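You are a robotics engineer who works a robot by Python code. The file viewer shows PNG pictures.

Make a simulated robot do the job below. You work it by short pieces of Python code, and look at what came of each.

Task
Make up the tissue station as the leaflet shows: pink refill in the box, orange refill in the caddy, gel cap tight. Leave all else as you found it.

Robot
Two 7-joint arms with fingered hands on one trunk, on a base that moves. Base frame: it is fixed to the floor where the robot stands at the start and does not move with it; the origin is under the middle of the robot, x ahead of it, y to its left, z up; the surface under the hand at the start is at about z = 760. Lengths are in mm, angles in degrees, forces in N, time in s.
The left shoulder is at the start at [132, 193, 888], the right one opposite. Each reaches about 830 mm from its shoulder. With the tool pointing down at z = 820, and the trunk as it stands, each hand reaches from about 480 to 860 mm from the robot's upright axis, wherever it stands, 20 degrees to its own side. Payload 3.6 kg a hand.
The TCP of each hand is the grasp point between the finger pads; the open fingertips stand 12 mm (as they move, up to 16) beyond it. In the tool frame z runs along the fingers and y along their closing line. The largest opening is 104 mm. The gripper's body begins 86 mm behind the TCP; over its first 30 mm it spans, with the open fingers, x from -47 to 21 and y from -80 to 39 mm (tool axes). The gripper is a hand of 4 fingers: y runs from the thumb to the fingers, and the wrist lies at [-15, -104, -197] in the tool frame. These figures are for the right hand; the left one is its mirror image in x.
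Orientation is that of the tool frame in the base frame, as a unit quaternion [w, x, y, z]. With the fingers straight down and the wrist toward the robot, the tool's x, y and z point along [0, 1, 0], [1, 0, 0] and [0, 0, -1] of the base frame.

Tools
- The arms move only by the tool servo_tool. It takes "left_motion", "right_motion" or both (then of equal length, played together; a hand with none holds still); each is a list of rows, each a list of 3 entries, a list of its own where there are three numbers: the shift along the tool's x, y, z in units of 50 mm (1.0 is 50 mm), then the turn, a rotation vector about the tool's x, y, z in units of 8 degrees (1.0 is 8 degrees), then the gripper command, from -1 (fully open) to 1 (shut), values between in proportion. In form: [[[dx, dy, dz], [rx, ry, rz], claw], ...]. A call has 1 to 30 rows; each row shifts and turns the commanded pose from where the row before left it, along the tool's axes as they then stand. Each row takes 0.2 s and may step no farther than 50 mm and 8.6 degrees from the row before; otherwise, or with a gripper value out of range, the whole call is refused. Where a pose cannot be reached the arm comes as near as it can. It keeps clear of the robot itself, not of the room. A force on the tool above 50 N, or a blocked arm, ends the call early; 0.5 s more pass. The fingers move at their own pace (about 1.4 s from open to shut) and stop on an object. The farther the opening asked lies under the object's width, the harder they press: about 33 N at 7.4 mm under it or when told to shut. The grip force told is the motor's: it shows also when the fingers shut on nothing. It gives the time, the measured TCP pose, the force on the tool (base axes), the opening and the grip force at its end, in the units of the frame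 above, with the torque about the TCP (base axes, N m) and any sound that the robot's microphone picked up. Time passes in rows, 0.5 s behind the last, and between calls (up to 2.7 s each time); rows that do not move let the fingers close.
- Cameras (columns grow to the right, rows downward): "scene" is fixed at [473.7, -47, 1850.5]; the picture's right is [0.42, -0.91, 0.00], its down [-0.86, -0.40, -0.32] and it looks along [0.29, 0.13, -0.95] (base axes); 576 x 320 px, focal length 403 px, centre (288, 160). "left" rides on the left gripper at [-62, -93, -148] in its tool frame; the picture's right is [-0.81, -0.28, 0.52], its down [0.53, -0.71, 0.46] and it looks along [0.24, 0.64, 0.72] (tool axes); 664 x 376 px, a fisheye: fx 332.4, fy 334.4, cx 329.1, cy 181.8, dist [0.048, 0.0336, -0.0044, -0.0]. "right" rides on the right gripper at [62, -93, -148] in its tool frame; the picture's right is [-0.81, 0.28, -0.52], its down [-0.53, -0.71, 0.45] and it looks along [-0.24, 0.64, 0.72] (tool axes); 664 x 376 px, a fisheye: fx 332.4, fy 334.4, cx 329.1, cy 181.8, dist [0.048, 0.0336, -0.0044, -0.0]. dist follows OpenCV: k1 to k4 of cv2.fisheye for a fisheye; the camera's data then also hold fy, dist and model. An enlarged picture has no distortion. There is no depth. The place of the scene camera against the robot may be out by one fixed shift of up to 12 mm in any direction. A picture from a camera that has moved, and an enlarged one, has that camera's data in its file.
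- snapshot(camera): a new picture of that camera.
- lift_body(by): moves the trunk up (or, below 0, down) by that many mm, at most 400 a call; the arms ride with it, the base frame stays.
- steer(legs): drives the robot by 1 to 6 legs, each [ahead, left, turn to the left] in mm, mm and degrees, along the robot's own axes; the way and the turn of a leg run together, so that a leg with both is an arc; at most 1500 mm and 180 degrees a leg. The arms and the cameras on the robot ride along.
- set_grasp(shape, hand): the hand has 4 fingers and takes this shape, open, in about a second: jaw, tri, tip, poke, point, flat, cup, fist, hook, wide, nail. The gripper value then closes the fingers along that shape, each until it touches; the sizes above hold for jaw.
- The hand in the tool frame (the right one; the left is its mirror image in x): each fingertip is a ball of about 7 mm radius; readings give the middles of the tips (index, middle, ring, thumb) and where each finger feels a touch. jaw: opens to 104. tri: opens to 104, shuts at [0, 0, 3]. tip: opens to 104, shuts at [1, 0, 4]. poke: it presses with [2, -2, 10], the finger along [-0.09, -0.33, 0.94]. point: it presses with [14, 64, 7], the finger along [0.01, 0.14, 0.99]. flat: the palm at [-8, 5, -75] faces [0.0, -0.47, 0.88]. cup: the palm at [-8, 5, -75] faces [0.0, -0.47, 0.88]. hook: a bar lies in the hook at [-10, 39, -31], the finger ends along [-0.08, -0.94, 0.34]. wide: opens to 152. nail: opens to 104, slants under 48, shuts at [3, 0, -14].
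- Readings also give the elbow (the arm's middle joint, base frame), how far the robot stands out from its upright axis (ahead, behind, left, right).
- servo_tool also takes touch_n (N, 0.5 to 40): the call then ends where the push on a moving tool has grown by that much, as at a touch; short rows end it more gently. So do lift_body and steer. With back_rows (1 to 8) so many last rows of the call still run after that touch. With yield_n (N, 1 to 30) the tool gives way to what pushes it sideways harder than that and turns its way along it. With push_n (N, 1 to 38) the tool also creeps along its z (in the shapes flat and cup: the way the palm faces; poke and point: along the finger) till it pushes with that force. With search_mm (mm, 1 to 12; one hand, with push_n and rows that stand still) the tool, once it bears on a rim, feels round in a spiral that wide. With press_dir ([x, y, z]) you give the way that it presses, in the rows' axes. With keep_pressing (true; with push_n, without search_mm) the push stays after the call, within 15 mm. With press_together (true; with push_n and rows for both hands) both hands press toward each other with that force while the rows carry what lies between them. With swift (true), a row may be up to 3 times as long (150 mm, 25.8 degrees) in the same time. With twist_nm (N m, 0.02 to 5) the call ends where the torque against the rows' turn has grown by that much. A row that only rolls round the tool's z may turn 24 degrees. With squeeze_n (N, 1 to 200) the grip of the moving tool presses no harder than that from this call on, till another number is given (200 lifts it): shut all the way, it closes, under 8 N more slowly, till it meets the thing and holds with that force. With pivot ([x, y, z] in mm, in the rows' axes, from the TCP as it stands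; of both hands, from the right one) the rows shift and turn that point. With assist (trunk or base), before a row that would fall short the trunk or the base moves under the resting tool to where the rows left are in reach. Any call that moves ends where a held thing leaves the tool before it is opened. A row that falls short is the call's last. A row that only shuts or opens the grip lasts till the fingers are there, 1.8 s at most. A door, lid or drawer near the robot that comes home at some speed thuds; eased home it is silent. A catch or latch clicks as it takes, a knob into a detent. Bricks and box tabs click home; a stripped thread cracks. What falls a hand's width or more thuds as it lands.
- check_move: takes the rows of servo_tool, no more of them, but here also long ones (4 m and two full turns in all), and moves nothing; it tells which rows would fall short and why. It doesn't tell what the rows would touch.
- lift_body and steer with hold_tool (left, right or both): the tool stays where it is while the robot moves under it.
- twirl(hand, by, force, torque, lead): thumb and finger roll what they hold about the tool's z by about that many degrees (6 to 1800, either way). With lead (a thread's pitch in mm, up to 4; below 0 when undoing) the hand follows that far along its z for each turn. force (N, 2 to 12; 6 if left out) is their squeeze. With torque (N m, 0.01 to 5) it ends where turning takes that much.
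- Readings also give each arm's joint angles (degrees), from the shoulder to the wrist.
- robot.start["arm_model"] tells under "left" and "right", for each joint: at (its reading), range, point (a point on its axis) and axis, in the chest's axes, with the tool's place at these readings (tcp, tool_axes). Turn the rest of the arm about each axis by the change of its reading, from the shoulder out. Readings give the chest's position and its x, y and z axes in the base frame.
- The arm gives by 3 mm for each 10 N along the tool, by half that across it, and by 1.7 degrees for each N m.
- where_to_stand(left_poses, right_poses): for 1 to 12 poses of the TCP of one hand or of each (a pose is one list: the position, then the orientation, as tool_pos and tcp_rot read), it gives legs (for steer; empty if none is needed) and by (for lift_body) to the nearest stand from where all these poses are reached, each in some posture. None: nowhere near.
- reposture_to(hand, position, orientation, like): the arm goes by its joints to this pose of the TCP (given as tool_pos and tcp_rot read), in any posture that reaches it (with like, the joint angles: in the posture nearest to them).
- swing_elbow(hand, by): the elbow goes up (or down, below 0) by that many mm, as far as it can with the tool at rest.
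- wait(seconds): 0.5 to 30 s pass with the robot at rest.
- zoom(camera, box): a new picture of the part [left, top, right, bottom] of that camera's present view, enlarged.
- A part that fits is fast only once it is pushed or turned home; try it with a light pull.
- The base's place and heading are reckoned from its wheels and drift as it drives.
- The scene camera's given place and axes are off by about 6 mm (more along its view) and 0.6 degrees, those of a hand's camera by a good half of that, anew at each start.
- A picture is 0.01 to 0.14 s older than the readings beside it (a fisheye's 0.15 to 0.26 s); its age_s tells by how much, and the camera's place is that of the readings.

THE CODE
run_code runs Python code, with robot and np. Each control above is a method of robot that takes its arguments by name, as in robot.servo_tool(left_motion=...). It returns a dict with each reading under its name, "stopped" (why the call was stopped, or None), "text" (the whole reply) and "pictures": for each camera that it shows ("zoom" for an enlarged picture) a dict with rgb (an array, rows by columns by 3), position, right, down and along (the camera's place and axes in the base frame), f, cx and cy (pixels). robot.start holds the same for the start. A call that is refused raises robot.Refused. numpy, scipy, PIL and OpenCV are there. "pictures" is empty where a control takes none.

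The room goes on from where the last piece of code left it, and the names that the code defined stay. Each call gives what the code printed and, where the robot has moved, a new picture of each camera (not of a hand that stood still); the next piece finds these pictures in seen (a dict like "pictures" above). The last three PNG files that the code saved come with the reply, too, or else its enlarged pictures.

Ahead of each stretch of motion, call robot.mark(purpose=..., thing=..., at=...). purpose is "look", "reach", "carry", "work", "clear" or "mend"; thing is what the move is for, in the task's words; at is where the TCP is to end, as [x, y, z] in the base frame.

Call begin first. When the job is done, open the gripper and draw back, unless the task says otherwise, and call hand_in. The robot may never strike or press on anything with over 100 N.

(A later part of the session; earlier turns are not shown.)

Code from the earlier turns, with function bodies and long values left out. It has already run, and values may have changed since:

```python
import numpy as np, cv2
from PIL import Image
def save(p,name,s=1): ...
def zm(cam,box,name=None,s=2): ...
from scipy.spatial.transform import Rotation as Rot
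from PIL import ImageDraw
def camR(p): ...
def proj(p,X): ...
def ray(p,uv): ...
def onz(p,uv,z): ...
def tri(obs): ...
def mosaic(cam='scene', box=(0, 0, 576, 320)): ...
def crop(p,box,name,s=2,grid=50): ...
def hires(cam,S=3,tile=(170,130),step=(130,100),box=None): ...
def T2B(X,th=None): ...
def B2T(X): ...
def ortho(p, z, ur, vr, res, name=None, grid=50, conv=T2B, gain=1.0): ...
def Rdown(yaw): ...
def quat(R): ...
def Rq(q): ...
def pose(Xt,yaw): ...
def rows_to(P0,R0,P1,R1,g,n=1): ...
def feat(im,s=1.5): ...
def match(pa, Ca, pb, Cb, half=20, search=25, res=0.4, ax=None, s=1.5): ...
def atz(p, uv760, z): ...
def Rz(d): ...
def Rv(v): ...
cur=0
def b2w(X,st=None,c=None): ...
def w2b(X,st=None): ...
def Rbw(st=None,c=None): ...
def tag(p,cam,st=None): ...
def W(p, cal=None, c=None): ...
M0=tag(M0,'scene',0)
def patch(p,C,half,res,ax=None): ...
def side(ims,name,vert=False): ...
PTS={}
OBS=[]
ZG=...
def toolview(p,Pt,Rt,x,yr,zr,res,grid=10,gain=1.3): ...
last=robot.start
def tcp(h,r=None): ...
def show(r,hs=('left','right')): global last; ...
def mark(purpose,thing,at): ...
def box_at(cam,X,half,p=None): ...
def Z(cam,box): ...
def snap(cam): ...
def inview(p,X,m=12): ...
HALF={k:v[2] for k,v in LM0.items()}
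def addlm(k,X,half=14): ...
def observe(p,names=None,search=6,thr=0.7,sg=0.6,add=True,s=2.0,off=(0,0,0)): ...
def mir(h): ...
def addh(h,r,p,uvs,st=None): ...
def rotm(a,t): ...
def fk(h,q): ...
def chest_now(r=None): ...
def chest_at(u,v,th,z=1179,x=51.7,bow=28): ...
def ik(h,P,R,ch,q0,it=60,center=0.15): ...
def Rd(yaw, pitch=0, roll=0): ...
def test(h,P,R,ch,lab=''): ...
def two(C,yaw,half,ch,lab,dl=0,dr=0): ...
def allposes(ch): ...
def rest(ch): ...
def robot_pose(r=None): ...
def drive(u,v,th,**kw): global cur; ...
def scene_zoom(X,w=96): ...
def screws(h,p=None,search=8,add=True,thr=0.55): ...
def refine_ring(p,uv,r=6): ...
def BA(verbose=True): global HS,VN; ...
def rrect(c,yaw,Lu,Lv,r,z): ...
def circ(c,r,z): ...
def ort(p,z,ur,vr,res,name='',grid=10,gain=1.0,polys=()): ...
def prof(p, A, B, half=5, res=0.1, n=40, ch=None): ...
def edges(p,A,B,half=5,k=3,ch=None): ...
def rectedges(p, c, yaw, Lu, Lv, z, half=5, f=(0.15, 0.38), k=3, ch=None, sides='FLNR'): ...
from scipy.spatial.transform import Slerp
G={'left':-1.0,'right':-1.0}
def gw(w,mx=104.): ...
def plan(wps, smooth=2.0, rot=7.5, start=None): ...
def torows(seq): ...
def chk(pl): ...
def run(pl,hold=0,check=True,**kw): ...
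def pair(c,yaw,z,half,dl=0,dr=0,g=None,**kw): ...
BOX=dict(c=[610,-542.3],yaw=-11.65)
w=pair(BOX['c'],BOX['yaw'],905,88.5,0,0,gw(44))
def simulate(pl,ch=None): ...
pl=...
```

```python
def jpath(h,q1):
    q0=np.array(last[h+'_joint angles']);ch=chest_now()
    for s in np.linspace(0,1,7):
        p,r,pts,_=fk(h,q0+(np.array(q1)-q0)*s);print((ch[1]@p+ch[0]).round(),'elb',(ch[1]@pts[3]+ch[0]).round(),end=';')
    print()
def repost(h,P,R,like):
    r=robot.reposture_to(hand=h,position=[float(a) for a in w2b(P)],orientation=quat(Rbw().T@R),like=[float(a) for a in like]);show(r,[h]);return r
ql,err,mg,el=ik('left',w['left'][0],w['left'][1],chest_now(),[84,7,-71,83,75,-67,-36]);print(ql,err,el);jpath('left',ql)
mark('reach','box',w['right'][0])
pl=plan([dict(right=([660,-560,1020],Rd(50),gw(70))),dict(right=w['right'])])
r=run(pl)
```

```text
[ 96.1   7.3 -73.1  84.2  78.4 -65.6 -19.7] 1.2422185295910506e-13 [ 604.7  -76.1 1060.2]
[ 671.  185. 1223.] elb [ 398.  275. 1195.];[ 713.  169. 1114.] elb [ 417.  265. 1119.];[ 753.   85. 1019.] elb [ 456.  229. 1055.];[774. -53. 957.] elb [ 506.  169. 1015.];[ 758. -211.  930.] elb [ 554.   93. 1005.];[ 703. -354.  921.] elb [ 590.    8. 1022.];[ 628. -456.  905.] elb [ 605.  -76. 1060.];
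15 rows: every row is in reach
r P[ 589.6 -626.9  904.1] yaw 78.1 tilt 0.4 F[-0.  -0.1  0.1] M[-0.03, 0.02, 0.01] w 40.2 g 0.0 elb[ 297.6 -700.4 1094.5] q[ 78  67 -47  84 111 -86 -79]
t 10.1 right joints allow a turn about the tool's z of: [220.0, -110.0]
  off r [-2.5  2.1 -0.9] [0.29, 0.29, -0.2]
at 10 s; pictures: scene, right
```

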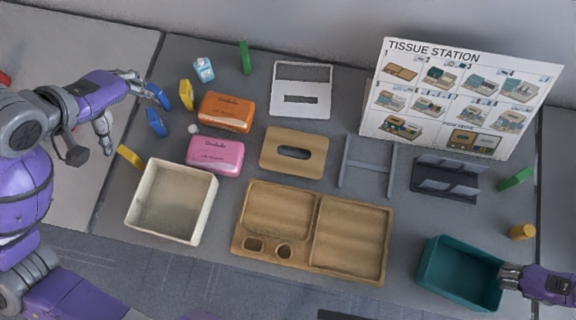

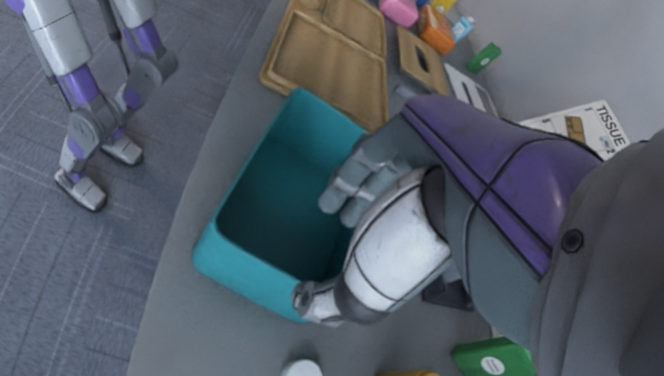

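```python
Pl=w['left'][0]+[0,0,15]
mark('reach','box',Pl)
r=repost('left',Pl,w['left'][1],[96,7,-73,84,78,-66,-20])
print(r['chest position'])
```

```text
l P[ 628.6 -457.   921.3] yaw -101.9 tilt 0.3 F[0.1 0.1 0. ] M[0.0, 0.01, -0.04] w 104.2 g 0.0 elb[ 604.5  -83.4 1059.1] q[ 96   6 -70  85  77 -69 -20]
t 13.6 
[300.3, -153.6, 1178.4]
at 14 s; pictures: scene, right, left
```

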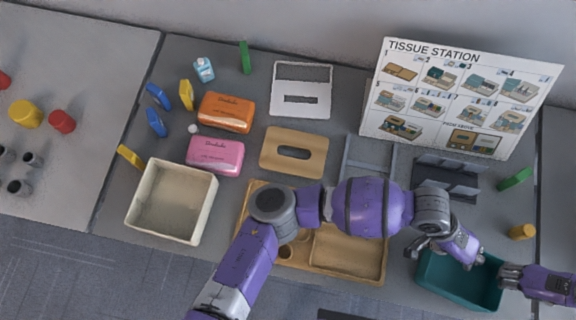

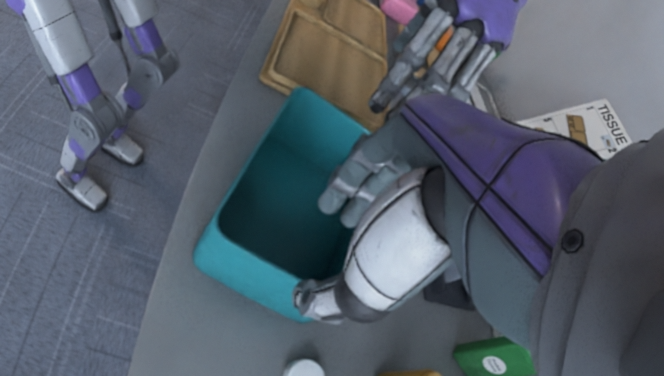

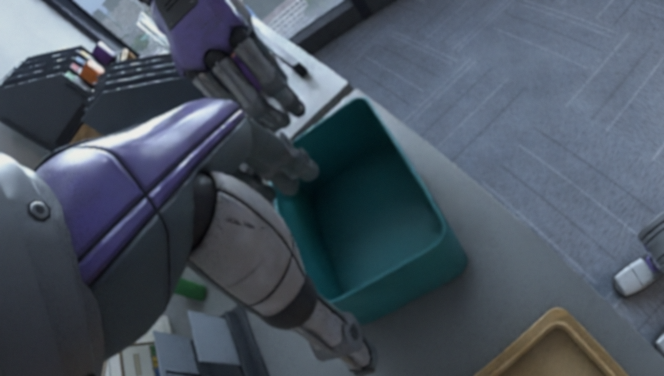

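```python
pr=screws('right');pl_=screws('left',thr=0.5)
Ra=Z('right',[240,0,520,150]);Rb=Z('right',[180,70,400,340]);La=Z('left',[260,80,490,340]);Lb=Z('left',[460,280,664,376])
for p in (Ra,Lb): observe(p,search=8,thr=0.75)
BA()
polys=[rrect(BOX['c'],BOX['yaw'],130,180,15,849),rrect(BOX['c'],BOX['yaw'],130,180,15,760)]
side([ort(p,849,(515,705),(-660,-405),0.35,'',10,1.3,polys) for p in (Rb,La)],'a.png')
side([Image.fromarray(pr['rgb']),Image.fromarray(pl_['rgb'])],'b.png')
```

```text
screws right [-3.6  3.4]0.89 [-3.8  3.4]0.89 [-3.7  3.4]0.92 [-3.7  3.1]0.85
screws left [-4.9 -1.2]0.92 [-5.1 -1.2]0.82 [-4.9 -1.5]0.83 [-4.8 -1.6]0.77
right wl_w2[-2.2  6. ]0.16x tr2[4.4 5.8]0.42x wd1[4.3 8. ]0.26x tr4[1.9 2.6]0.70x lf2[ 5.9 -3.8]0.08x pk_B[3.6 2.1]0.35x H1[2.7 4.8]0.33x tr5[2.2 8. ]0.39x or_sh[ 5.7 -8. ]0.16x pk_sh[3.7 3.4]0.66x cd4[3.5 2.5]0.68x wl_w1[ 7.7 -7.5]0.37x wd2[-6.1 -3.6]0.52x tr3[ 2. -8.]0.18x or_B[ 7.7 -7.8]0.22x H2[ 8.  -5.2]0.15x tr6[4.5 8. ]0.36x tr7[1.8 5.7]0.62x wd3[4.8 6.1]0.67x wd4[-7.4  8. ]0.10x cd1[ 3.1 -0.7]0.46x
left tr4[ 7.8 -0.4]0.73x
{'scene': [-2.25, -1.65, 6.63, 0.44, -0.19, -0.32], 'left': [0.97, -1.19, 3.0, 0.05, 0.17, 0.49], 'right': [2.81, -1.15, 0.79, -0.07, -0.34, -0.06]} {1: [-4.35, 2.41, -0.0]}
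rms 0.25 worst [('tr3', 'left', 1, 0.8), ('wd2', 'right', 0, 0.7), ('wd3', 'right', 0, 0.6), ('wd1', 'left', 0, 0.5)] hand [0.4 0.4 0.4 0.3 0.3 0.3 0.3 0.1 0.2 0.2 0.2 0.3 0.4 0.4 0.3 0.3] view noise [0.07, 0.07, 0.13, 0.06, 0.16, 0.08]
at 14 s; pictures: a.png, b.png
```

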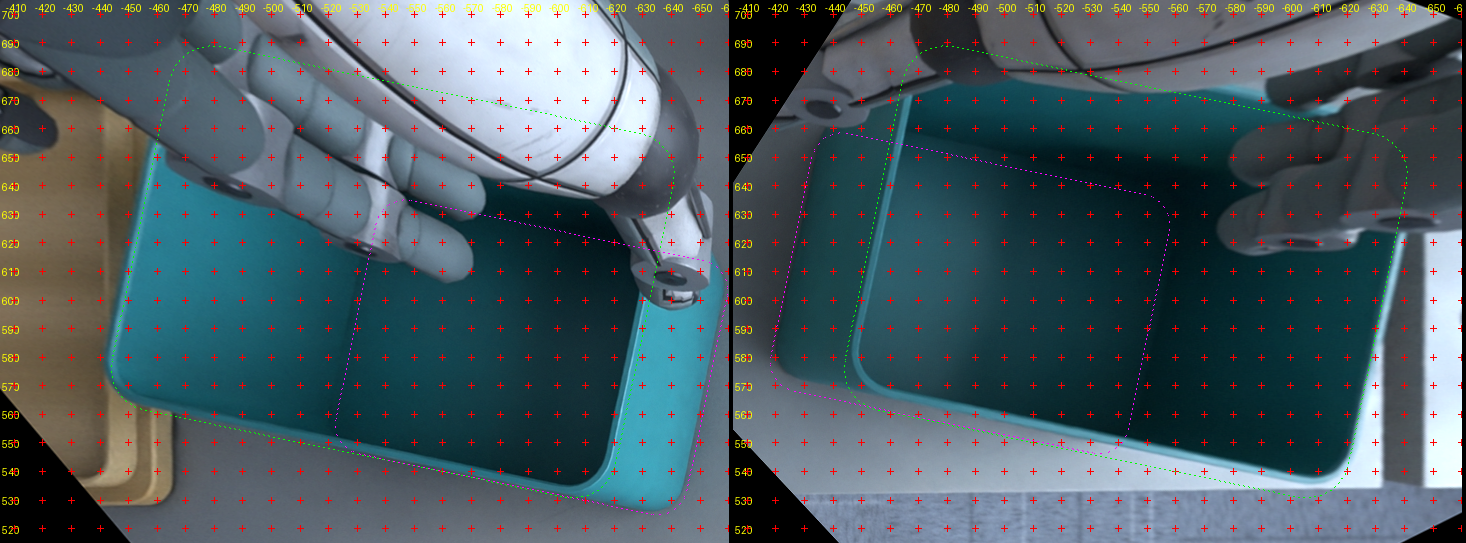

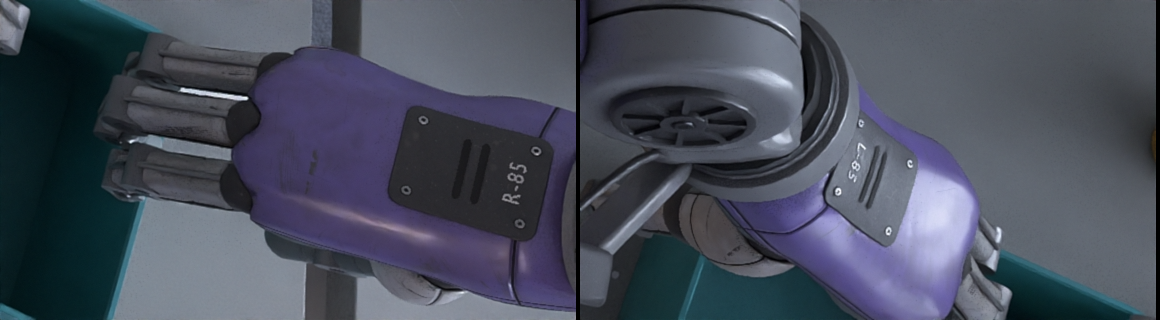

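```python
def feat(im,s=1.5):
    g=cv2.GaussianBlur(np.log(im.astype(np.float32)+15),(0,0),s)
    gx=cv2.Sobel(g,cv2.CV_32F,1,0);gy=cv2.Sobel(g,cv2.CV_32F,0,1)
    a=(gx*gx-gy*gy).sum(2);b=(2*gx*gy).sum(2);m=np.sqrt(np.hypot(a,b))+1e-6
    k=1/(m*(m+0.15))
    return np.dstack([a*k,b*k]).astype(np.float32)
def observe(p,names=None,search=6,thr=0.7,sg=0.6,add=True,s=1.3,off=(0,0,0),sheet=None):
    out=[]
    for k in (names or list(PTS)):
        C=PTS[k];Cb=C+off
        if not inview(p,Cb): continue
        ref=[o for o in OBS if o[0]==k and o[1]['cam']=='scene'][0];Ca=onz(W(ref[1]),ref[2],C[2])
        X,sc,a,b=match(ref[1],Ca,p,Cb,HALF[k],search,0.4,None,s)
        ok=sc>thr and np.abs(X-Cb).max()<search-0.5
        out.append(f"{k}{(X-C)[:2]}{sc:.2f}{'' if ok else 'x'}")
        if sheet is not None: sheet.append(Image.fromarray(np.vstack([cv2.resize(a,(140,140)),cv2.resize(b,(140,140))])))
        if ok and add: OBS.append((k,p,proj(W(p),X),sg))
    print(p['cam'],' '.join(out))
for k,d in {'bNL':(-60,85),'bNR':(-60,-85)}.items(): addlm(k,np.array([610,-542.3,849])+Rz(-11.65)@[d[0],d[1],0],20)
ZG['b']=['bNL','bNR'];sh=[]
for p in (Rb,La): observe(p,['bNL','bNR'],search=9,thr=0.45,sheet=sh)
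observe(Ra,['tr4','tr7'],search=9,thr=0.5,sheet=sh,sg=0.8);observe(Lb,['tr4'],search=12,thr=0.5,sheet=sh)
side(sh,'a.png');BA();print(PTS['bNL'],PTS['bNR'],PTS['tr4'],PTS['lf2'],PTS['H2'])
```

```text
right bNL[-0.7  3.8]0.20x bNR[0.2 0.8]0.50
left bNL[ 2.3 -1.9]0.54 bNR[ 1.5 -1.8]0.47
right tr4[-1.9 -6. ]0.62 tr7[-1.  -8.7]0.55x
left tr4[ 4.3 -1.9]0.81
{'scene': [-1.91, -1.32, 5.37, 0.49, -0.19, -0.31], 'left': [2.31, -2.17, 1.7, -0.01, 0.04, 0.46], 'right': [3.67, -1.14, 0.83, -0.02, -0.35, 0.0]} {1: [-4.57, 2.39, -0.04]}
rms 0.29 worst [('tr4', 'right', 1, 1.3), ('tr4', 'left', 1, 1.0), ('wd2', 'right', 0, 0.7), ('tr3', 'left', 1, 0.7)] hand [0.4 0.4 0.4 0.4 0.3 0.3 0.3 0.3 0.5 0.4 0.4 0.4 0.2 0.3 0.3 0.3] view noise [0.09, 0.1, 0.11, 0.1, 0.19, 0.05, 0.12, 0.15]
[ 568.4 -447.   851.4] [ 534.2 -613.   851.4] [ 548.7 -357.3  777.1] [1134.2 -229.6  761.7] [ 769.  -209.8  774.5]
at 14 s; pictures: a.png
```

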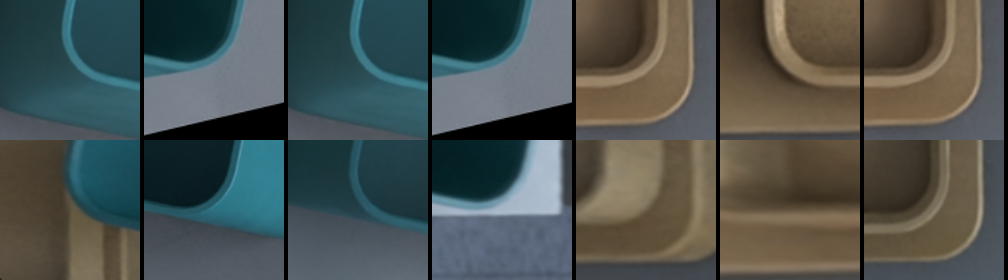

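```python
OBS[:]=[o for o in OBS if o[1] is not Ra];BA();print(PTS['bNL'],PTS['bNR'])
zb=PTS['bNL'][2];BOX=dict(c=[612,-541.5],yaw=-11.65)
for p in (M0,Rb,La): print(p['cam']);rectedges(p,BOX['c'],BOX['yaw'],130,180,zb,4,ch=[0,.5,.5])
polys=[rrect(BOX['c'],BOX['yaw'],130,180,15,zb),rrect(BOX['c'],BOX['yaw'],130,180,15,760)]
side([ort(p,zb,(515,705),(-660,-405),0.35,'',10,1.3,polys) for p in (Rb,La)],'a.png')
```

```text
{'scene': [-2.17, -1.15, 6.28, 0.48, -0.18, -0.33], 'left': [2.5, -2.06, 1.86, -0.01, 0.07, 0.43], 'right': [3.37, -1.12, 0.9, -0.04, -0.38, -0.06]} {1: [-4.48, 2.38, -0.01]}
rms 0.27 worst [('tr4', 'left', 1, 1.1), ('tr3', 'left', 1, 0.8), ('wd2', 'right', 0, 0.7), ('wd3', 'right', 0, 0.6)] hand [0.5 0.4 0.4 0.4 0.3 0.3 0.3 0.3 0.4 0.4 0.4 0.4 0.2 0.3 0.3 0.3] view noise [0.07, 0.06, 0.11, 0.06, 0.19, 0.04, 0.01, 0.15]
[ 568.5 -446.9  850.4] [ 534.2 -613.   850.4]
scene
  F ccw end [(-2.1, 27), (-0.9, 16), (1.0, -20)] cw end [(-2.4, 30), (-1.1, 19), (0.5, -12)]
  L ccw end [(-3.5, 81), (-2.7, -23), (-1.0, -79)] cw end [(-3.6, 103), (-2.7, -20), (-1.1, -76)]
  N ccw end [(-3.6, 82), (-1.4, -26), (-0.4, -3)] cw end [(-3.6, 53), (-1.4, -34), (3.7, 0)]
  R ccw end [(-2.9, 21), (-1.5, 70), (0.4, 26)] cw end [(-3.0, 22), (-1.6, 71), (0.2, 25)]
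right
  F ccw end [(-1.6, -1), (-0.7, -1), (3.4, -6)] cw end [(-3.6, -2), (-1.3, 5), (2.8, 1)]
  L ccw end [(-3.5, 16), (-1.1, -35), (3.7, 1)] cw end [(-3.6, 2), (-1.2, -7), (1.1, -3)]
  N ccw end [(-2.4, 52), (-1.6, 28), (0.7, -28)] cw end [(-2.0, 15), (-0.2, -6), (0.7, -7)]
  R ccw end [(-2.5, 6), (-1.5, 6), (2.8, 11)] cw end [(-2.5, 71), (-0.6, 104), (0.1, -36)]
left
  F ccw end [(-3.0, 5), (0.3, 1), (1.7, 1)] cw end [(-0.7, 7), (0.6, 7), (3.1, -6)]
  L ccw end [(-3.4, -11), (-1.7, -38), (2.0, 0)] cw end [(-3.7, -8), (-2.1, -29), (2.7, -1)]
  N ccw end [(-3.7, 43), (-2.3, -15), (-1.4, 38)] cw end [(-3.7, 10), (-2.1, -12), (-0.6, 2)]
  R ccw end [(-3.7, 0), (0.4, 20), (2.9, -19)] cw end [(-0.6, 64), (3.7, -2)]
at 14 s; pictures: a.png
```

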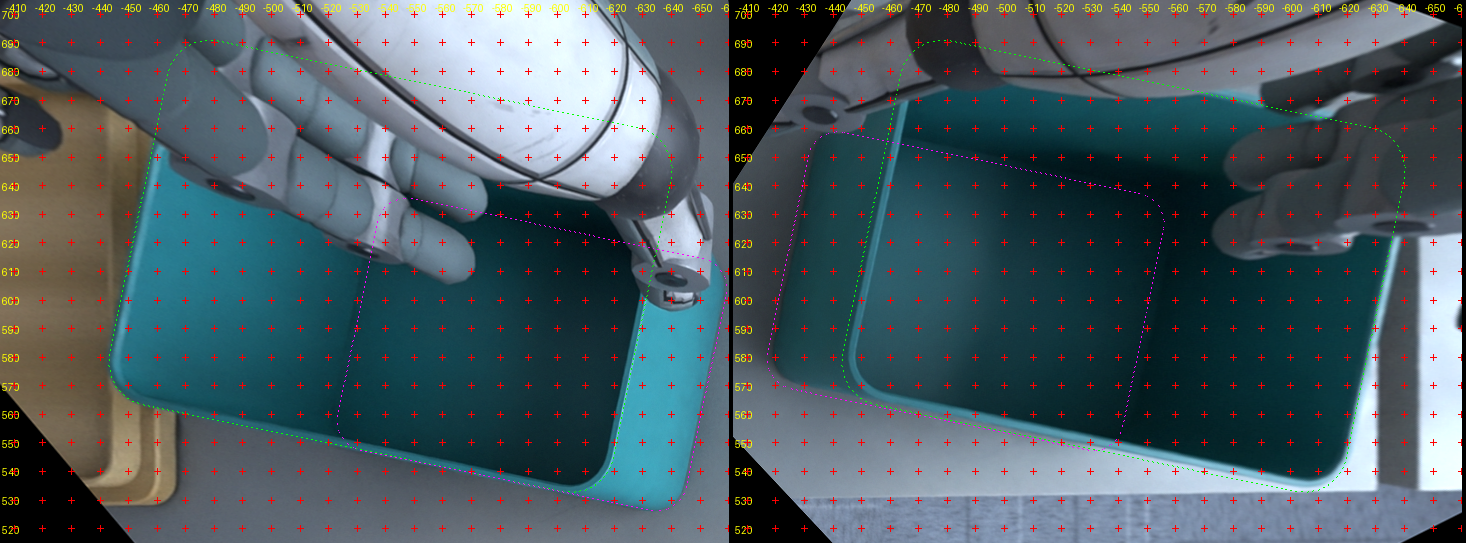

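```python
BOX=dict(c=[612.9,-542.4],yaw=-11.7)
w1=pair(BOX['c'],BOX['yaw'],875,88.4,0,0,gw(40),v=25);w2=pair(BOX['c'],BOX['yaw'],831,88.4,0,0,gw(34),v=18)
mark('reach','box',w2['right'][0])
r=run(plan([w1,w2]),check=True)
def grip(hs,g,n=1,**kw):
    hs=[hs] if isinstance(hs,str) else hs
    r=robot.servo_tool(**{h+'_motion':[[[0,0,0],[0,0,0],g]]*n for h in hs},**kw)
    for h in hs: G[h]=g
    show(r,hs)
    for h in hs: print('  tips',r[h+'_fingertips'])
    return r
if r and not r['stopped']: r=grip(['left','right'],1.0,squeeze_n=25)
```

```text
7 rows: every row is in reach
l P[ 629.1 -455.3  829.7] yaw -101.7 tilt 0.4 F[ 0.3 -0.1  0.1] M[-0.02, -0.01, -0.01] w 31.2 g 0.0 elb[ 583.7  -79.8 1017.1] q[ 88   6 -74  78  74 -61 -27]
r P[ 594.5 -630.3  833. ] yaw 78.6 tilt 0.4 F[0.8 0.7 0.2] M[0.03, -0.01, 0.02] w 34.9 g 0.1 elb[ 304.5 -689.5 1065.1] q[ 73  63 -50  77 109 -80 -87]
t 15.5 left joints allow a turn about the tool's z of: [50.0, -140.0] | right joints allow a turn about the tool's z of: [220.0, -110.0]
  off l [-1.8  0.5 -1.3] [0.18, 0.31, 0.04]
  off r [-0.5 -1.3  2. ] [-0.18, -0.31, 0.26]
l P[ 629.2 -455.6  829.1] yaw -101.9 tilt 0.3 F[-0.3 -2.7  0.3] M[-0.04, -0.0, -0.12] w 0.0 g 25.0 elb[ 583.7  -79.8 1017.1] q[ 88   6 -74  78  74 -61 -27]
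r P[ 595.5 -630.   832.7] yaw 78.6 tilt 0.3 F[ 0.9  3.5 -0.2] M[0.03, -0.04, 0.08] w 1.5 g 25.0 elb[ 305.  -690.3 1066. ] q[ 73  62 -50  77 109 -80 -87]
t 17.6 left_mean force: [-0.07, -1.28, -0.01] | left_touch: [[-4.7, 0.0, 3.6], [11.0, 0.7, 3.3], [28.0, -0.6, 0.7], [0.6, -3.2, 3.6]] | right_mean force: [-0.13, 1.19, 0.21] | right_touch: [[6.3, 5.0, 3.1], [-10.8, 4.0, 4.1], [-27.6, 3.0, -0.1], [0.4, 0.5, 2.2]] | left joints allow a turn about the tool's z of: [50.0, -140.0] | right joints allow a turn about the tool's z of: [220.0, -110.0]
  tips [[-4.6, 3.9, 4.8], [11.3, 3.9, 3.8], [28.6, 3.9, 0.7], [0.4, -8.1, 3.2]]
  tips [[6.2, 8.7, 2.6], [-10.4, 8.1, 4.1], [-27.1, 9.6, 0.2], [1.3, -3.8, 1.5]]
at 18 s; pictures: scene, right, left
```

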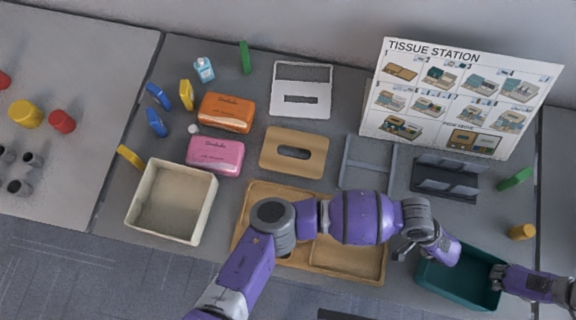

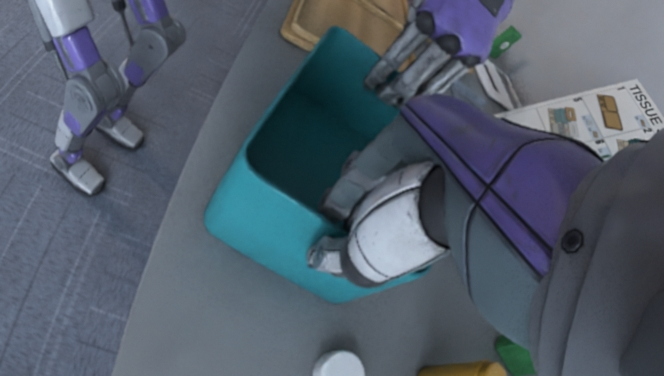

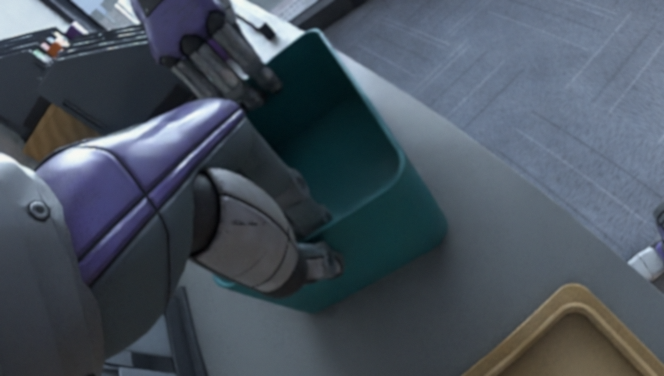

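```python
zt=PTS['tr2'][2];print(zt,PTS['tr3'])
print('box seat');rectedges(M0,[669,-64.5],0.5,142,190,zt,7,k=4,f=(0.25,0.38))
print('caddy seat');rectedges(M0,[641,-266],0.5,195,189,zt,7,k=4)
ort(M0,zt,(680,750),(-220,-120),0.1,'a.png',10,1.3)
```

```text
778.1750265526534 [536.3  31.7 765.7]
box seat
  F ccw end [(-5.8, 23), (-1.3, -46), (-0.1, 6), (1.2, -17)] cw end [(-5.4, 28), (-2.7, 8), (-0.7, -44), (1.6, -11)]
  L ccw end [(-5.4, 39), (-2.0, -21), (-0.3, -46), (5.5, -31)] cw end [(-5.0, 37), (-1.6, -34), (0.2, -55), (5.8, -12)]
  N ccw end [(-4.6, 25), (-3.1, 45), (-1.0, -50), (0.9, 9)] cw end [(-4.0, 6), (-2.5, 16), (-0.4, -31), (1.0, 6)]
  R ccw end [(-3.9, 26), (-1.8, 54), (0.4, -80), (1.5, 7)] cw end [(-4.5, -8), (-3.5, 21), (-1.4, 50), (0.8, -78)]
caddy seat
  F ccw end [(-4.7, 30), (-2.0, 9), (-0.1, -54), (4.9, -9)] cw end [(-4.4, 29), (-1.6, 19), (0.4, -54), (5.4, -14)]
  L ccw end [(-4.5, 61), (-2.5, -39), (-0.7, -86), (0.5, 8)] cw end [(-4.1, 60), (-2.0, -32), (-0.2, -82), (1.0, 7)]
  N ccw end [(-4.6, 24), (-2.9, 66), (-0.5, -42), (6.7, 11)] cw end [(-6.0, -6), (-4.1, 26), (-2.4, 42), (-0.3, -43)]
  R ccw end [(-2.4, 41), (-0.4, -32), (4.5, 18), (5.5, -33)] cw end [(-1.9, 44), (-0.0, -36), (5.1, 33), (6.0, -47)]
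at 18 s; pictures: a.png
```

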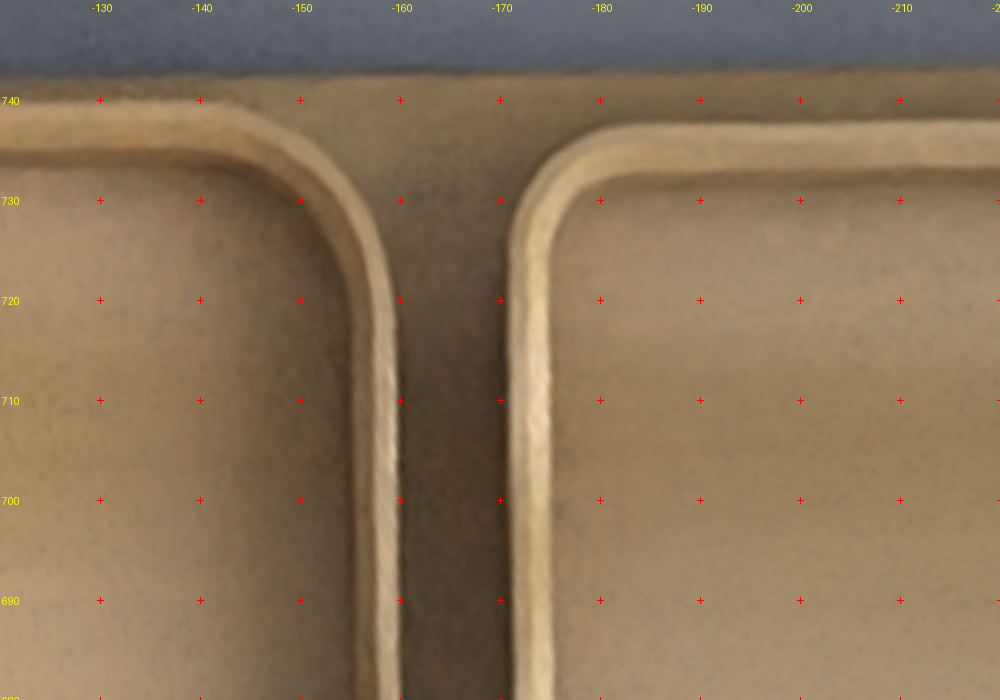

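```python
CMD={}
def cmd(h):
    P,R=tcp(h)
    if h in CMD and CMD[h][2]==cur:
        Pc,Rc=b2w(CMD[h][0]),Rbw()@CMD[h][1]
        if np.linalg.norm(Pc-P)<6 and np.degrees(Rot.from_matrix(Rc.T@R).magnitude())<1.5: return Pc,Rc
    return P,R
def setcmd(h,P,R): CMD[h]=(w2b(P),Rbw().T@R,cur)
_plan=plan
def plan(wps,smooth=2.0,rot=7.5,start=None): return _plan(wps,smooth,rot,{h:cmd(h) for h in ('left','right')} if start is None else start)
def run(pl,hold=0,check=True,**kw):
    if check and not chk(pl): print('NOT RUN');return None
    rows={h:torows(s)+[[[0,0,0],[0,0,0],s[-1][2]]]*hold for h,s in pl.items()};n=len(next(iter(rows.values())));k=int(np.ceil(n/30));m=int(np.ceil(n/k))
    for i in range(0,n,m):
        r=robot.servo_tool(**{h+'_motion':rows[h][i:i+m] for h in rows},**kw)
        if r['stopped']: break
    for h in rows: G[h]=rows[h][-1][2]
    show(r,list(rows))
    for h,s in pl.items():
        P,R=tcp(h);print('  off',h[0],P-s[-1][0],[round(float(a),2) for a in np.degrees(Rot.from_matrix(R@s[-1][1].T).as_rotvec())])
        if r['stopped'] or 'push_n' in kw or 'yield_n' in kw: CMD.pop(h,None)
        else: setcmd(h,*s[-1][:2])
    return r
def carry2(C0,moves,smooth=2.0):
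    # rigid moves of both hands; moves: (shift from the start, yaw from the start, mm a row)
    st={h:cmd(h) for h in ('left','right')};C0=np.array([C0[0],C0[1],0.])
    pl=_plan([dict(left=(C0+d,Rz(y)),v=v) for d,y,v in moves],smooth,4,{'left':(C0,np.eye(3))})['left']
    return {h:[(P+R@(st[h][0]-C0),R@st[h][1],G[h]) for P,R,g in pl] for h in st}
SB=np.array([668.9,-64.8]);d=SB-BOX['c'];dy=0.8-BOX['yaw']
pl=carry2(BOX['c'],[([0,0,50],0,18),([0.15*d[0]+10,0.1*d[1],62],0.1*dy,35),([d[0],0.93*d[1],60],dy,42),([d[0],d[1],33],dy,22)])
mark('carry','box',pl['right'][-1][0])
r=run(pl,hold=2)
```

```text
18 rows: every row is in reach
l P[664.5  23.1 862.7] yaw -89.3 tilt 0.4 F[-0.5 -1.4 -0.4] M[0.0, -0.03, -0.19] w 0.0 g 25.1 elb[ 433.3  260.8 1125.9] q[ 66  82 -54 106 115 -59 -68]
r P[ 672.1 -152.5  863.9] yaw 91.1 tilt 0.1 F[ 0.1  2.8 -1. ] M[0.02, 0.04, 0.11] w 0.7 g 25.2 elb[ 503.  -475.6 1022.6] q[ 88   8 -68  83  80 -71 -39]
t 21.9 left_mean force: [0.88, -2.21, -1.0] | left_touch: [[-5.4, -0.2, 3.7], [12.3, -0.3, 4.2], [28.3, -0.1, -0.5], [-0.5, -2.9, 3.3]] | right_mean force: [-0.16, 2.31, -1.12] | right_touch: [[7.1, 1.6, 2.8], [-13.4, 1.7, 4.1], [-27.6, 2.4, -0.3], [-1.0, -0.7, 1.6]] | left joints allow a turn about the tool's z of: [140.0, -40.0] | right joints allow a turn about the tool's z of: [120.0, -70.0]
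  off l [-1.6 -0.3  0.6] [0.15, -0.01, 0.13]
  off r [ 1.2  1.6 -1.8] [-0.02, 0.23, 0.03]
at 22 s; pictures: scene, right, left
```

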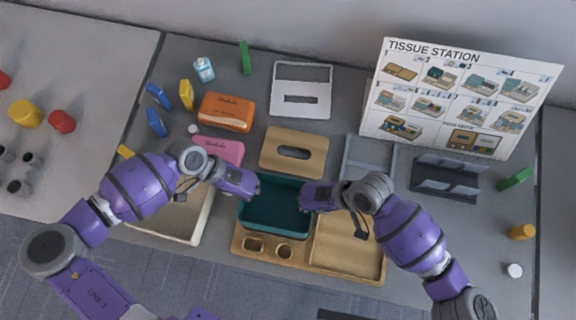

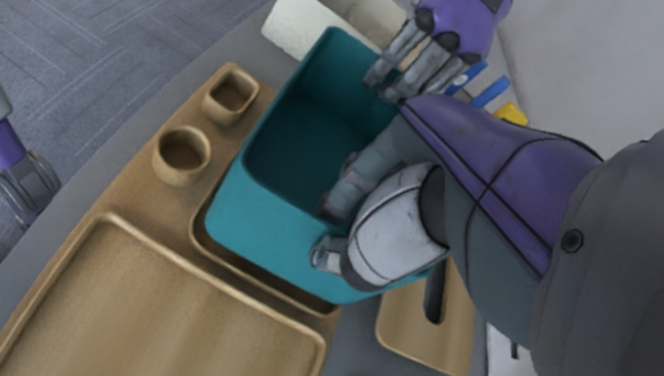

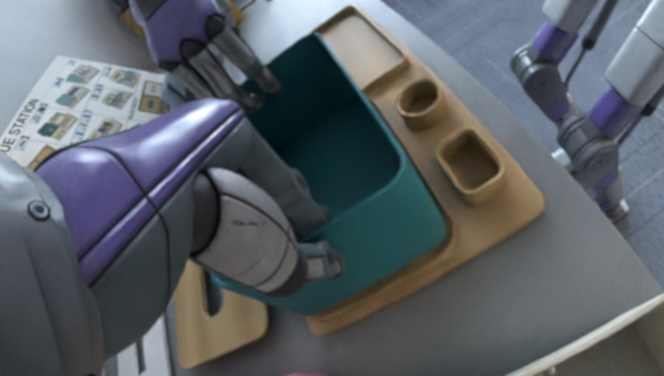

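```python
pr=screws('right');pl_=screws('left',thr=0.5)
Sa=scene_zoom([669,-65,860],100)
Ra=Z('right',[60,50,380,376]);La=Z('left',[280,0,570,350])
sh=[];observe(Ra,['tr7','tr3','wd4'],search=6,thr=0.6,sheet=sh);observe(La,['tr3','tr4','wd1','wd3'],search=6,thr=0.6,sheet=sh)
BA()
zc=850.4+32.3
rectedges(Sa,SB,0.8,129.4,179.3,zc,5,ch=[0,.5,.5],f=(0.3,0.38))
polys=[rrect(SB,0.8,129.4,179.3,15,760+32.3),rrect(SB,0.8,140.3,190.5,20,778.2)]
side([ort(p,785,(585,760),(-175,45),0.3,'',10,1.3,polys) for p in (Ra,La)],'a.png')
ort(Sa,zc,(570,760),(-185,55),0.25,'b.png',10,1.3,[rrect(SB,0.8,129.4,179.3,15,zc)]+polys)
```

```text
screws right [-0.7 -0.1]0.92 [-0.6  0.1]0.82 [-0.7 -0.2]0.93 [-0.6 -0. ]0.92
screws left [-0.6  0.1]0.95 [-0.5  0.2]0.87 [-0.8  0.2]0.94 [-0.7  0.3]0.87
right tr7[ 1.7 -1.7]0.71 tr3[-2.5  3.9]0.38x
left tr3[-1.4 -1.3]0.73 tr4[-1.1 -6. ]0.56x wd3[ 1.5 -0.5]0.58x
{'scene': [-2.74, -0.99, 6.3, 0.52, -0.17, -0.36], 'left': [2.22, -1.73, 2.24, 0.0, 0.08, 0.42], 'right': [3.25, -1.52, 0.93, -0.01, -0.36, -0.05]} {1: [-4.31, 2.36, 0.05]}
rms 0.29 worst [('tr4', 'left', 1, 1.1), ('tr3', 'left', 0, 0.8), ('wd2', 'right', 0, 0.7), ('tr7', 'right', 1, 0.7)] hand [0.6 0.5 0.5 0.5 0.  0.1 0.2 0.2 0.4 0.2 0.3 0.2 0.1 0.  0.2 0.2] view noise [0.11, 0.07, 0.24, 0.1, 0.02, 0.18, 0.09, 0.1]
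  F ccw end [] cw end [(-1.7, 18), (-0.4, 5), (1.7, -11)]
  L ccw end [(-1.8, 48), (-0.6, -51), (1.0, -18)] cw end [(-3.8, -3), (2.4, -2), (3.3, 2)]
  N ccw end [(-4.8, 0)] cw end [(-1.0, 67), (0.9, -8), (1.6, 15)]
  R ccw end [(-4.8, -9), (-2.6, -1), (-0.8, -1)] cw end [(-0.2, -145), (1.2, 113), (3.3, -125)]
at 22 s; pictures: a.png, b.png
```

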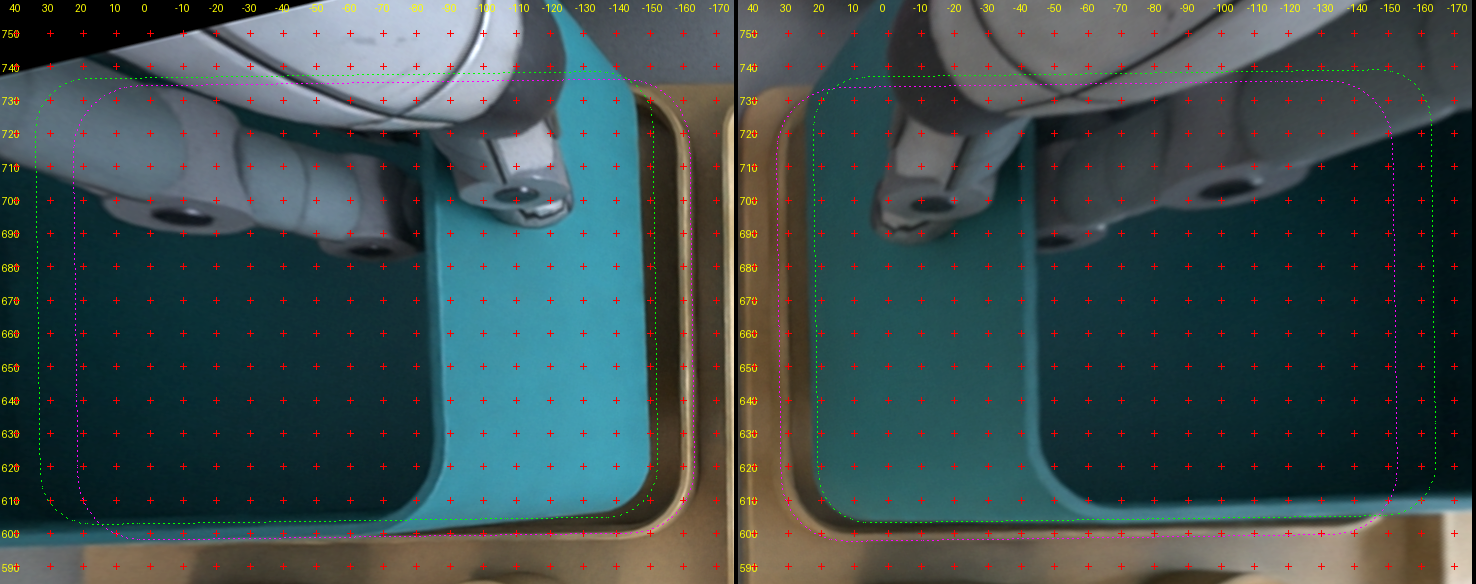

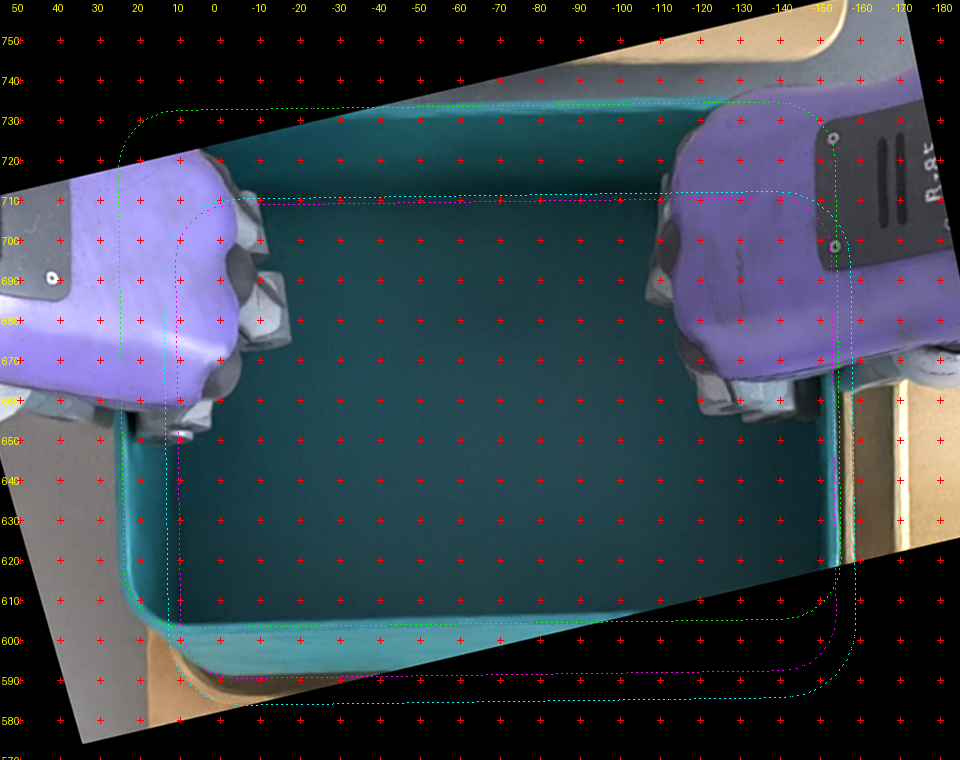

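```python
pl=carry2(SB,[([0,-1.8,-8],-0.5,5),([0,-1.8,-30],-0.5,4)],1.0)
mark('carry','box',pl['right'][-1][0])
r=run(pl,hold=2,touch_n=5)
```

```text
9 rows: every row is in reach
STOPPED stopped in row 9 (right hand): the force on the tool changed by as much as was asked; the commanded pose now lies on the row's line, as far along as the tool got
l P[664.3  21.1 837.6] yaw -89.8 tilt 0.3 F[ 1.1 -4.  -1.2] M[-0.03, 0.01, -0.13] w 0.0 g 24.4 elb[ 436.   259.2 1115.5] q[ 64  80 -54 103 114 -58 -71]
r P[ 670.6 -155.   841.5] yaw 90.9 tilt 0.2 F[-0.6  3.8  0.2] M[0.01, 0.04, 0.12] w 0.5 g 24.5 elb[ 497.4 -477.  1009.9] q[ 86   8 -70  82  80 -69 -40]
t 24.1 left_touch: [[-7.8, 0.2, 4.2], [11.0, 0.2, 4.0], [28.2, -0.7, 0.1], [0.5, -3.3, 3.0]] | right_touch: [[7.0, 1.0, 3.4], [-11.1, 1.8, 4.5], [-26.9, 2.3, -1.4], [-0.1, -1.7, 1.7]] | left joints allow a turn about the tool's z of: [140.0, -40.0] | right joints allow a turn about the tool's z of: [170.0, -70.0] | stopped in row 9 (right hand): the force on the tool changed by as much as was asked; the commanded pose now lies on the row's line, as far along as the tool got
  off l [-2.4 -1.   5.5] [-0.22, -0.21, 0.06]
  off r [0.4 0.5 5.8] [-0.03, 0.12, 0.28]
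at 24 s; pictures: scene, right, left
```

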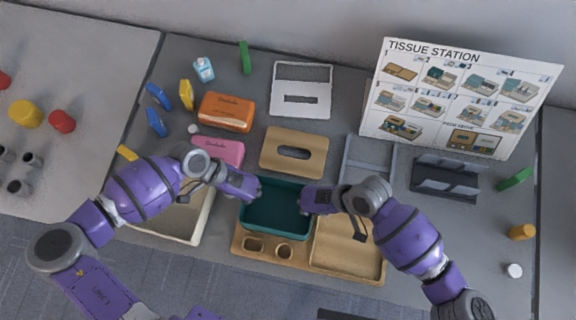

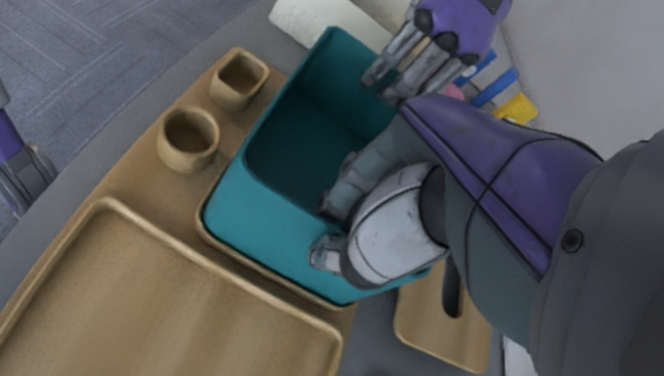

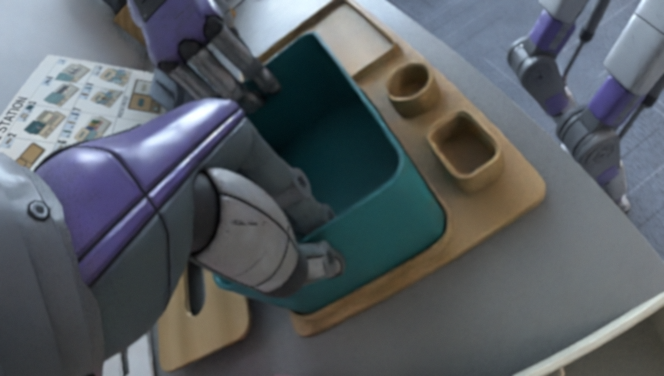

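```python
Pl,Rl=cmd('left');Pr,Rr=cmd('right')
mark('clear','box',Pr+[0,0,85])
pl=plan([dict(left=(None,None,gw(30)),right=(None,None,gw(30)),n=3),dict(left=(Pl+[0,0,85],None,gw(36)),right=(Pr+[0,0,85],None,gw(36)),v=30)],1.0)
r=run(pl)
def restB(ch):
    two([621,210,825],-2,88,ch,'caddy',-67,45);two([640,-263,835],0,88,ch,'cadseat',-67,45)
    for h,P,y,lab in [('right',[893,-494,825],0,'long'),('right',[613,-264,830],0,'longin'),('right',[613,-264,930],0,'longover'),('right',[580,-235,930],90,'shortin'),
      ('left',[906,148,800],0,'orange'),('left',[673,-264,830],0,'orin'),('left',[668,-64,930],0,'pinkin')]:
        test(h,P,Rd(y),ch,lab)
for st in [(220,-115,2)]: print(st);restB(chest_at(*st))
```

```text
7 rows: every row is in reach
l P[664.5  23.6 922.6] yaw -89.4 tilt 0.2 F[-0.2 -0.3  0.9] M[-0.01, 0.0, -0.03] w 35.6 g 0.0 elb[ 425.9  267.3 1144.2] q[ 70  85 -48 108 117 -66 -63]
r P[ 670.2 -156.2  927.6] yaw 90.8 tilt 0.3 F[-0.4  0.4 -0.2] M[-0.01, 0.02, 0.01] w 35.9 g 0.0 elb[ 513.9 -482.3 1051.1] q[ 93   8 -65  87  83 -76 -33]
t 28.3 left joints allow a turn about the tool's z of: [140.0, -190.0] | right joints allow a turn about the tool's z of: [170.0, -80.0]
  off l [0.1 2.5 0. ] [0.11, -0.01, 0.34]
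  off r [-0.4 -1.1  1.1] [-0.01, -0.11, -0.11]
(220, -115, 2)
  caddy     l err   0.0 margin  31 (j6) q[ 22  73  -4  91 110 -84 -97] elb[ 292.  378. 1075.]
  caddy     r err   0.0 margin  20 (j2) q[ 86  -3 -75  73  66 -60 -19] elb[ 563. -251. 1014.]
  cadseat   l err   0.0 margin  28 (j4) q[ 68  23 -62 116  60 -75 -18] elb[480. 185. 950.]
  cadseat   r err   0.0 margin  38 (j6) q[ 63  57 -38  94  98 -77 -68] elb[ 428. -554. 1032.]
  long      r err   0.0 margin  53 (j6) q[ 72  34 -15  58  39 -62  -5] elb[ 503. -468. 1000.]
  longin    r err   0.0 margin   3 (j4) q[ 21  13 -11 141   0 -95  18] elb[ 288. -368.  863.]
  longover  r err  31.6 margin   0 (j4) q[  39   10   -9  144    4 -115   17] elb[ 387. -351.  873.]
  shortin   r err   0.0 margin  13 (j4) q[ 64  59 -36 131  92 -77 -31] elb[ 427. -560. 1042.]
  orange    l err   0.0 margin  51 (j2) q[ 80  28 -45  58  39 -55  18] elb[ 517.  215. 1012.]
  orin      l err   0.0 margin  19 (j2) q[ 88  -4 -87  92  23 -95  88] elb[ 552.   40. 1015.]
  pinkin    l err   0.0 margin  15 (j4) q[108  34 -88 129  44 -93  91] elb[ 548.  240. 1122.]
at 28 s; pictures: scene, right, left
```

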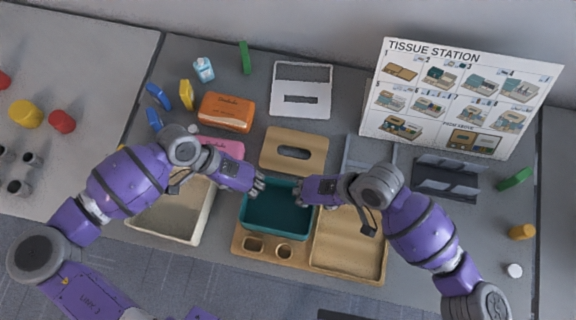

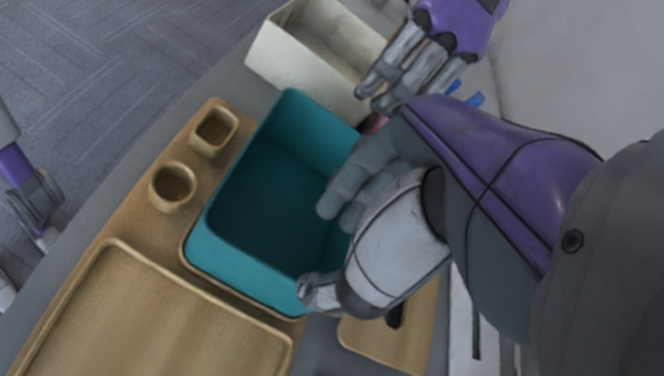

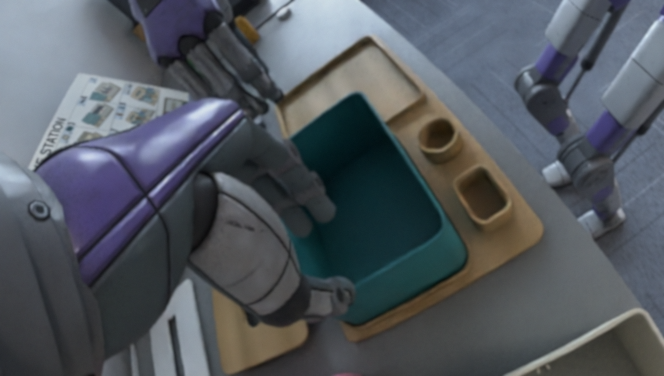

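```python
for st in [(175,-80,2),(180,-50,0),(175,-30,-5)]: print(st);restB(chest_at(*st))
rectedges(M0,[623,210],-2.1,185,179,PTS['cd2'][2],5);print(PTS['cd2'])
```

```text
(175, -80, 2)
  caddy     l err   0.0 margin  30 (j6) q[ 43  67 -20  89 105 -85 -90] elb[ 288.  401. 1052.]
  caddy     r err   0.0 margin  23 (j2) q[ 87   0 -70  68  71 -61 -29] elb[ 523. -231. 1018.]
  cadseat   l err   0.0 margin  39 (j2) q[ 75  16 -65 103  64 -71 -21] elb[468. 185. 969.]
  cadseat   r err   0.0 margin  33 (j6) q[ 72  53 -42  77  99 -82 -77] elb[ 415. -503. 1039.]
  long      r err   3.2 margin  13 (j4) q[ 94  24   9  15  20 -50 -31] elb[ 526. -392. 1083.]
  longin    r err   0.0 margin  11 (j4) q[ 27  18  -5 133   9 -93  17] elb[ 279. -360.  871.]
  longover  r err   0.0 margin   4 (j4) q[ 70  62 -46 140  42 -90  65] elb[ 384. -532. 1061.]
  shortin   r err   0.0 margin  25 (j4) q[ 67  60 -36 119  97 -79 -41] elb[ 387. -526. 1051.]
  orange    l err   0.0 margin  28 (j2) q[ 85   5  -9  33  12 -53  -2] elb[ 514.  149. 1026.]
  orin      l err   0.0 margin  12 (j2) q[ 90 -11 -85  75  24 -87  83] elb[ 506.   34. 1029.]
  pinkin    l err   0.0 margin  24 (j6) q[107  26 -86 116  44 -91  86] elb[ 521.  237. 1116.]
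(180, -50, 0)
  caddy     l err   0.0 margin  33 (j6) q[ 33  69 -13  96 105 -82 -85] elb[ 289.  431. 1053.]
  caddy     r err   0.0 margin  26 (j2) q[ 86   3 -70  73  71 -62 -29] elb[ 520. -229. 1012.]
  cadseat   l err   0.0 margin  37 (j2) q[ 74  14 -65 102  60 -72 -18] elb[482. 190. 965.]
  cadseat   r err   0.0 margin  29 (j6) q[ 72  51 -40  73  98 -86 -82] elb[ 411. -475. 1035.]
  long      r err  14.2 margin   8 (j4) q[ 97  25   4  10  25 -48 -35] elb[ 524. -376. 1097.]
  longin    r err   0.0 margin  12 (j4) q[ 39  54 -30 132  25 -79  51] elb[ 312. -487.  983.]
  longover  r err   0.0 margin   5 (j4) q[ 64  64 -39 139  43 -87  60] elb[ 356. -516. 1060.]
  shortin   r err   0.0 margin  26 (j4) q[ 67  61 -35 118 100 -80 -46] elb[ 371. -508. 1055.]
  orange    l err   0.0 margin  41 (j2) q[ 87  18 -49  44  37 -52  20] elb[ 519.  219. 1030.]
  orin      l err   0.0 margin   8 (j2) q[ 90 -15 -85  70  24 -87  84] elb[ 511.   35. 1034.]
  pinkin    l err   0.0 margin  23 (j6) q[109  23 -89 115  45 -92  91] elb[ 544.  240. 1125.]
(175, -30, -5)
  caddy     l err   0.0 margin  36 (j6) q[ 16  69   4 101 105 -79 -83] elb[ 291.  446. 1056.]
  caddy     r err   0.0 margin  22 (j2) q[ 87  -1 -72  68  74 -62 -34] elb[ 501. -217. 1018.]
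  cadseat   l err   0.0 margin  38 (j2) q[ 72  15 -61 103  58 -73 -16] elb[489. 191. 957.]
  cadseat   r err   0.0 margin  26 (j6) q[ 81  44 -47  63  97 -89 -87] elb[ 411. -447. 1042.]
  long      r err  40.2 margin  15 (j4) q[ 95  20   2  17  24 -51 -33] elb[ 498. -359. 1081.]
  longin    r err   0.0 margin  17 (j4) q[ 46  51 -35 127  27 -77  46] elb[ 294. -467.  978.]
  longover  r err   0.0 margin  10 (j4) q[ 69  60 -43 134  44 -85  54] elb[ 335. -497. 1051.]
  shortin   r err   0.0 margin  33 (j4) q[ 76  57 -44 111 101 -81 -50] elb[ 358. -491. 1060.]
  orange    l err   0.0 margin  47 (j2) q[ 84  24 -48  51  35 -54  25] elb[ 524.  241. 1023.]
  orin      l err   0.0 margin  10 (j2) q[ 91 -13 -84  69  24 -88  85] elb[ 518.   36. 1037.]
  pinkin    l err   0.0 margin  22 (j6) q[110  26 -90 116  45 -93  94] elb[ 560.  240. 1129.]
  F ccw end [(-4.1, 16), (-0.8, -128), (0.2, 10)] cw end [(-4.2, 26), (-0.9, -145), (0.1, 10)]
  L ccw end [(-4.7, -48), (-3.9, 7), (-2.8, -95)] cw end [(-4.7, -54), (-3.8, 11), (-2.7, -122)]
  N ccw end [(-2.4, 86), (0.3, -35), (4.7, -57)] cw end [(-2.5, 82), (0.2, -30), (4.6, -30)]
  R ccw end [(-0.2, 66), (1.9, 47), (2.9, -10)] cw end [(-0.2, 86), (1.8, 55), (2.7, -13)]
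[530.9 123.9 846.1]
at 28 s; pictures: none, as the robot has not moved
```

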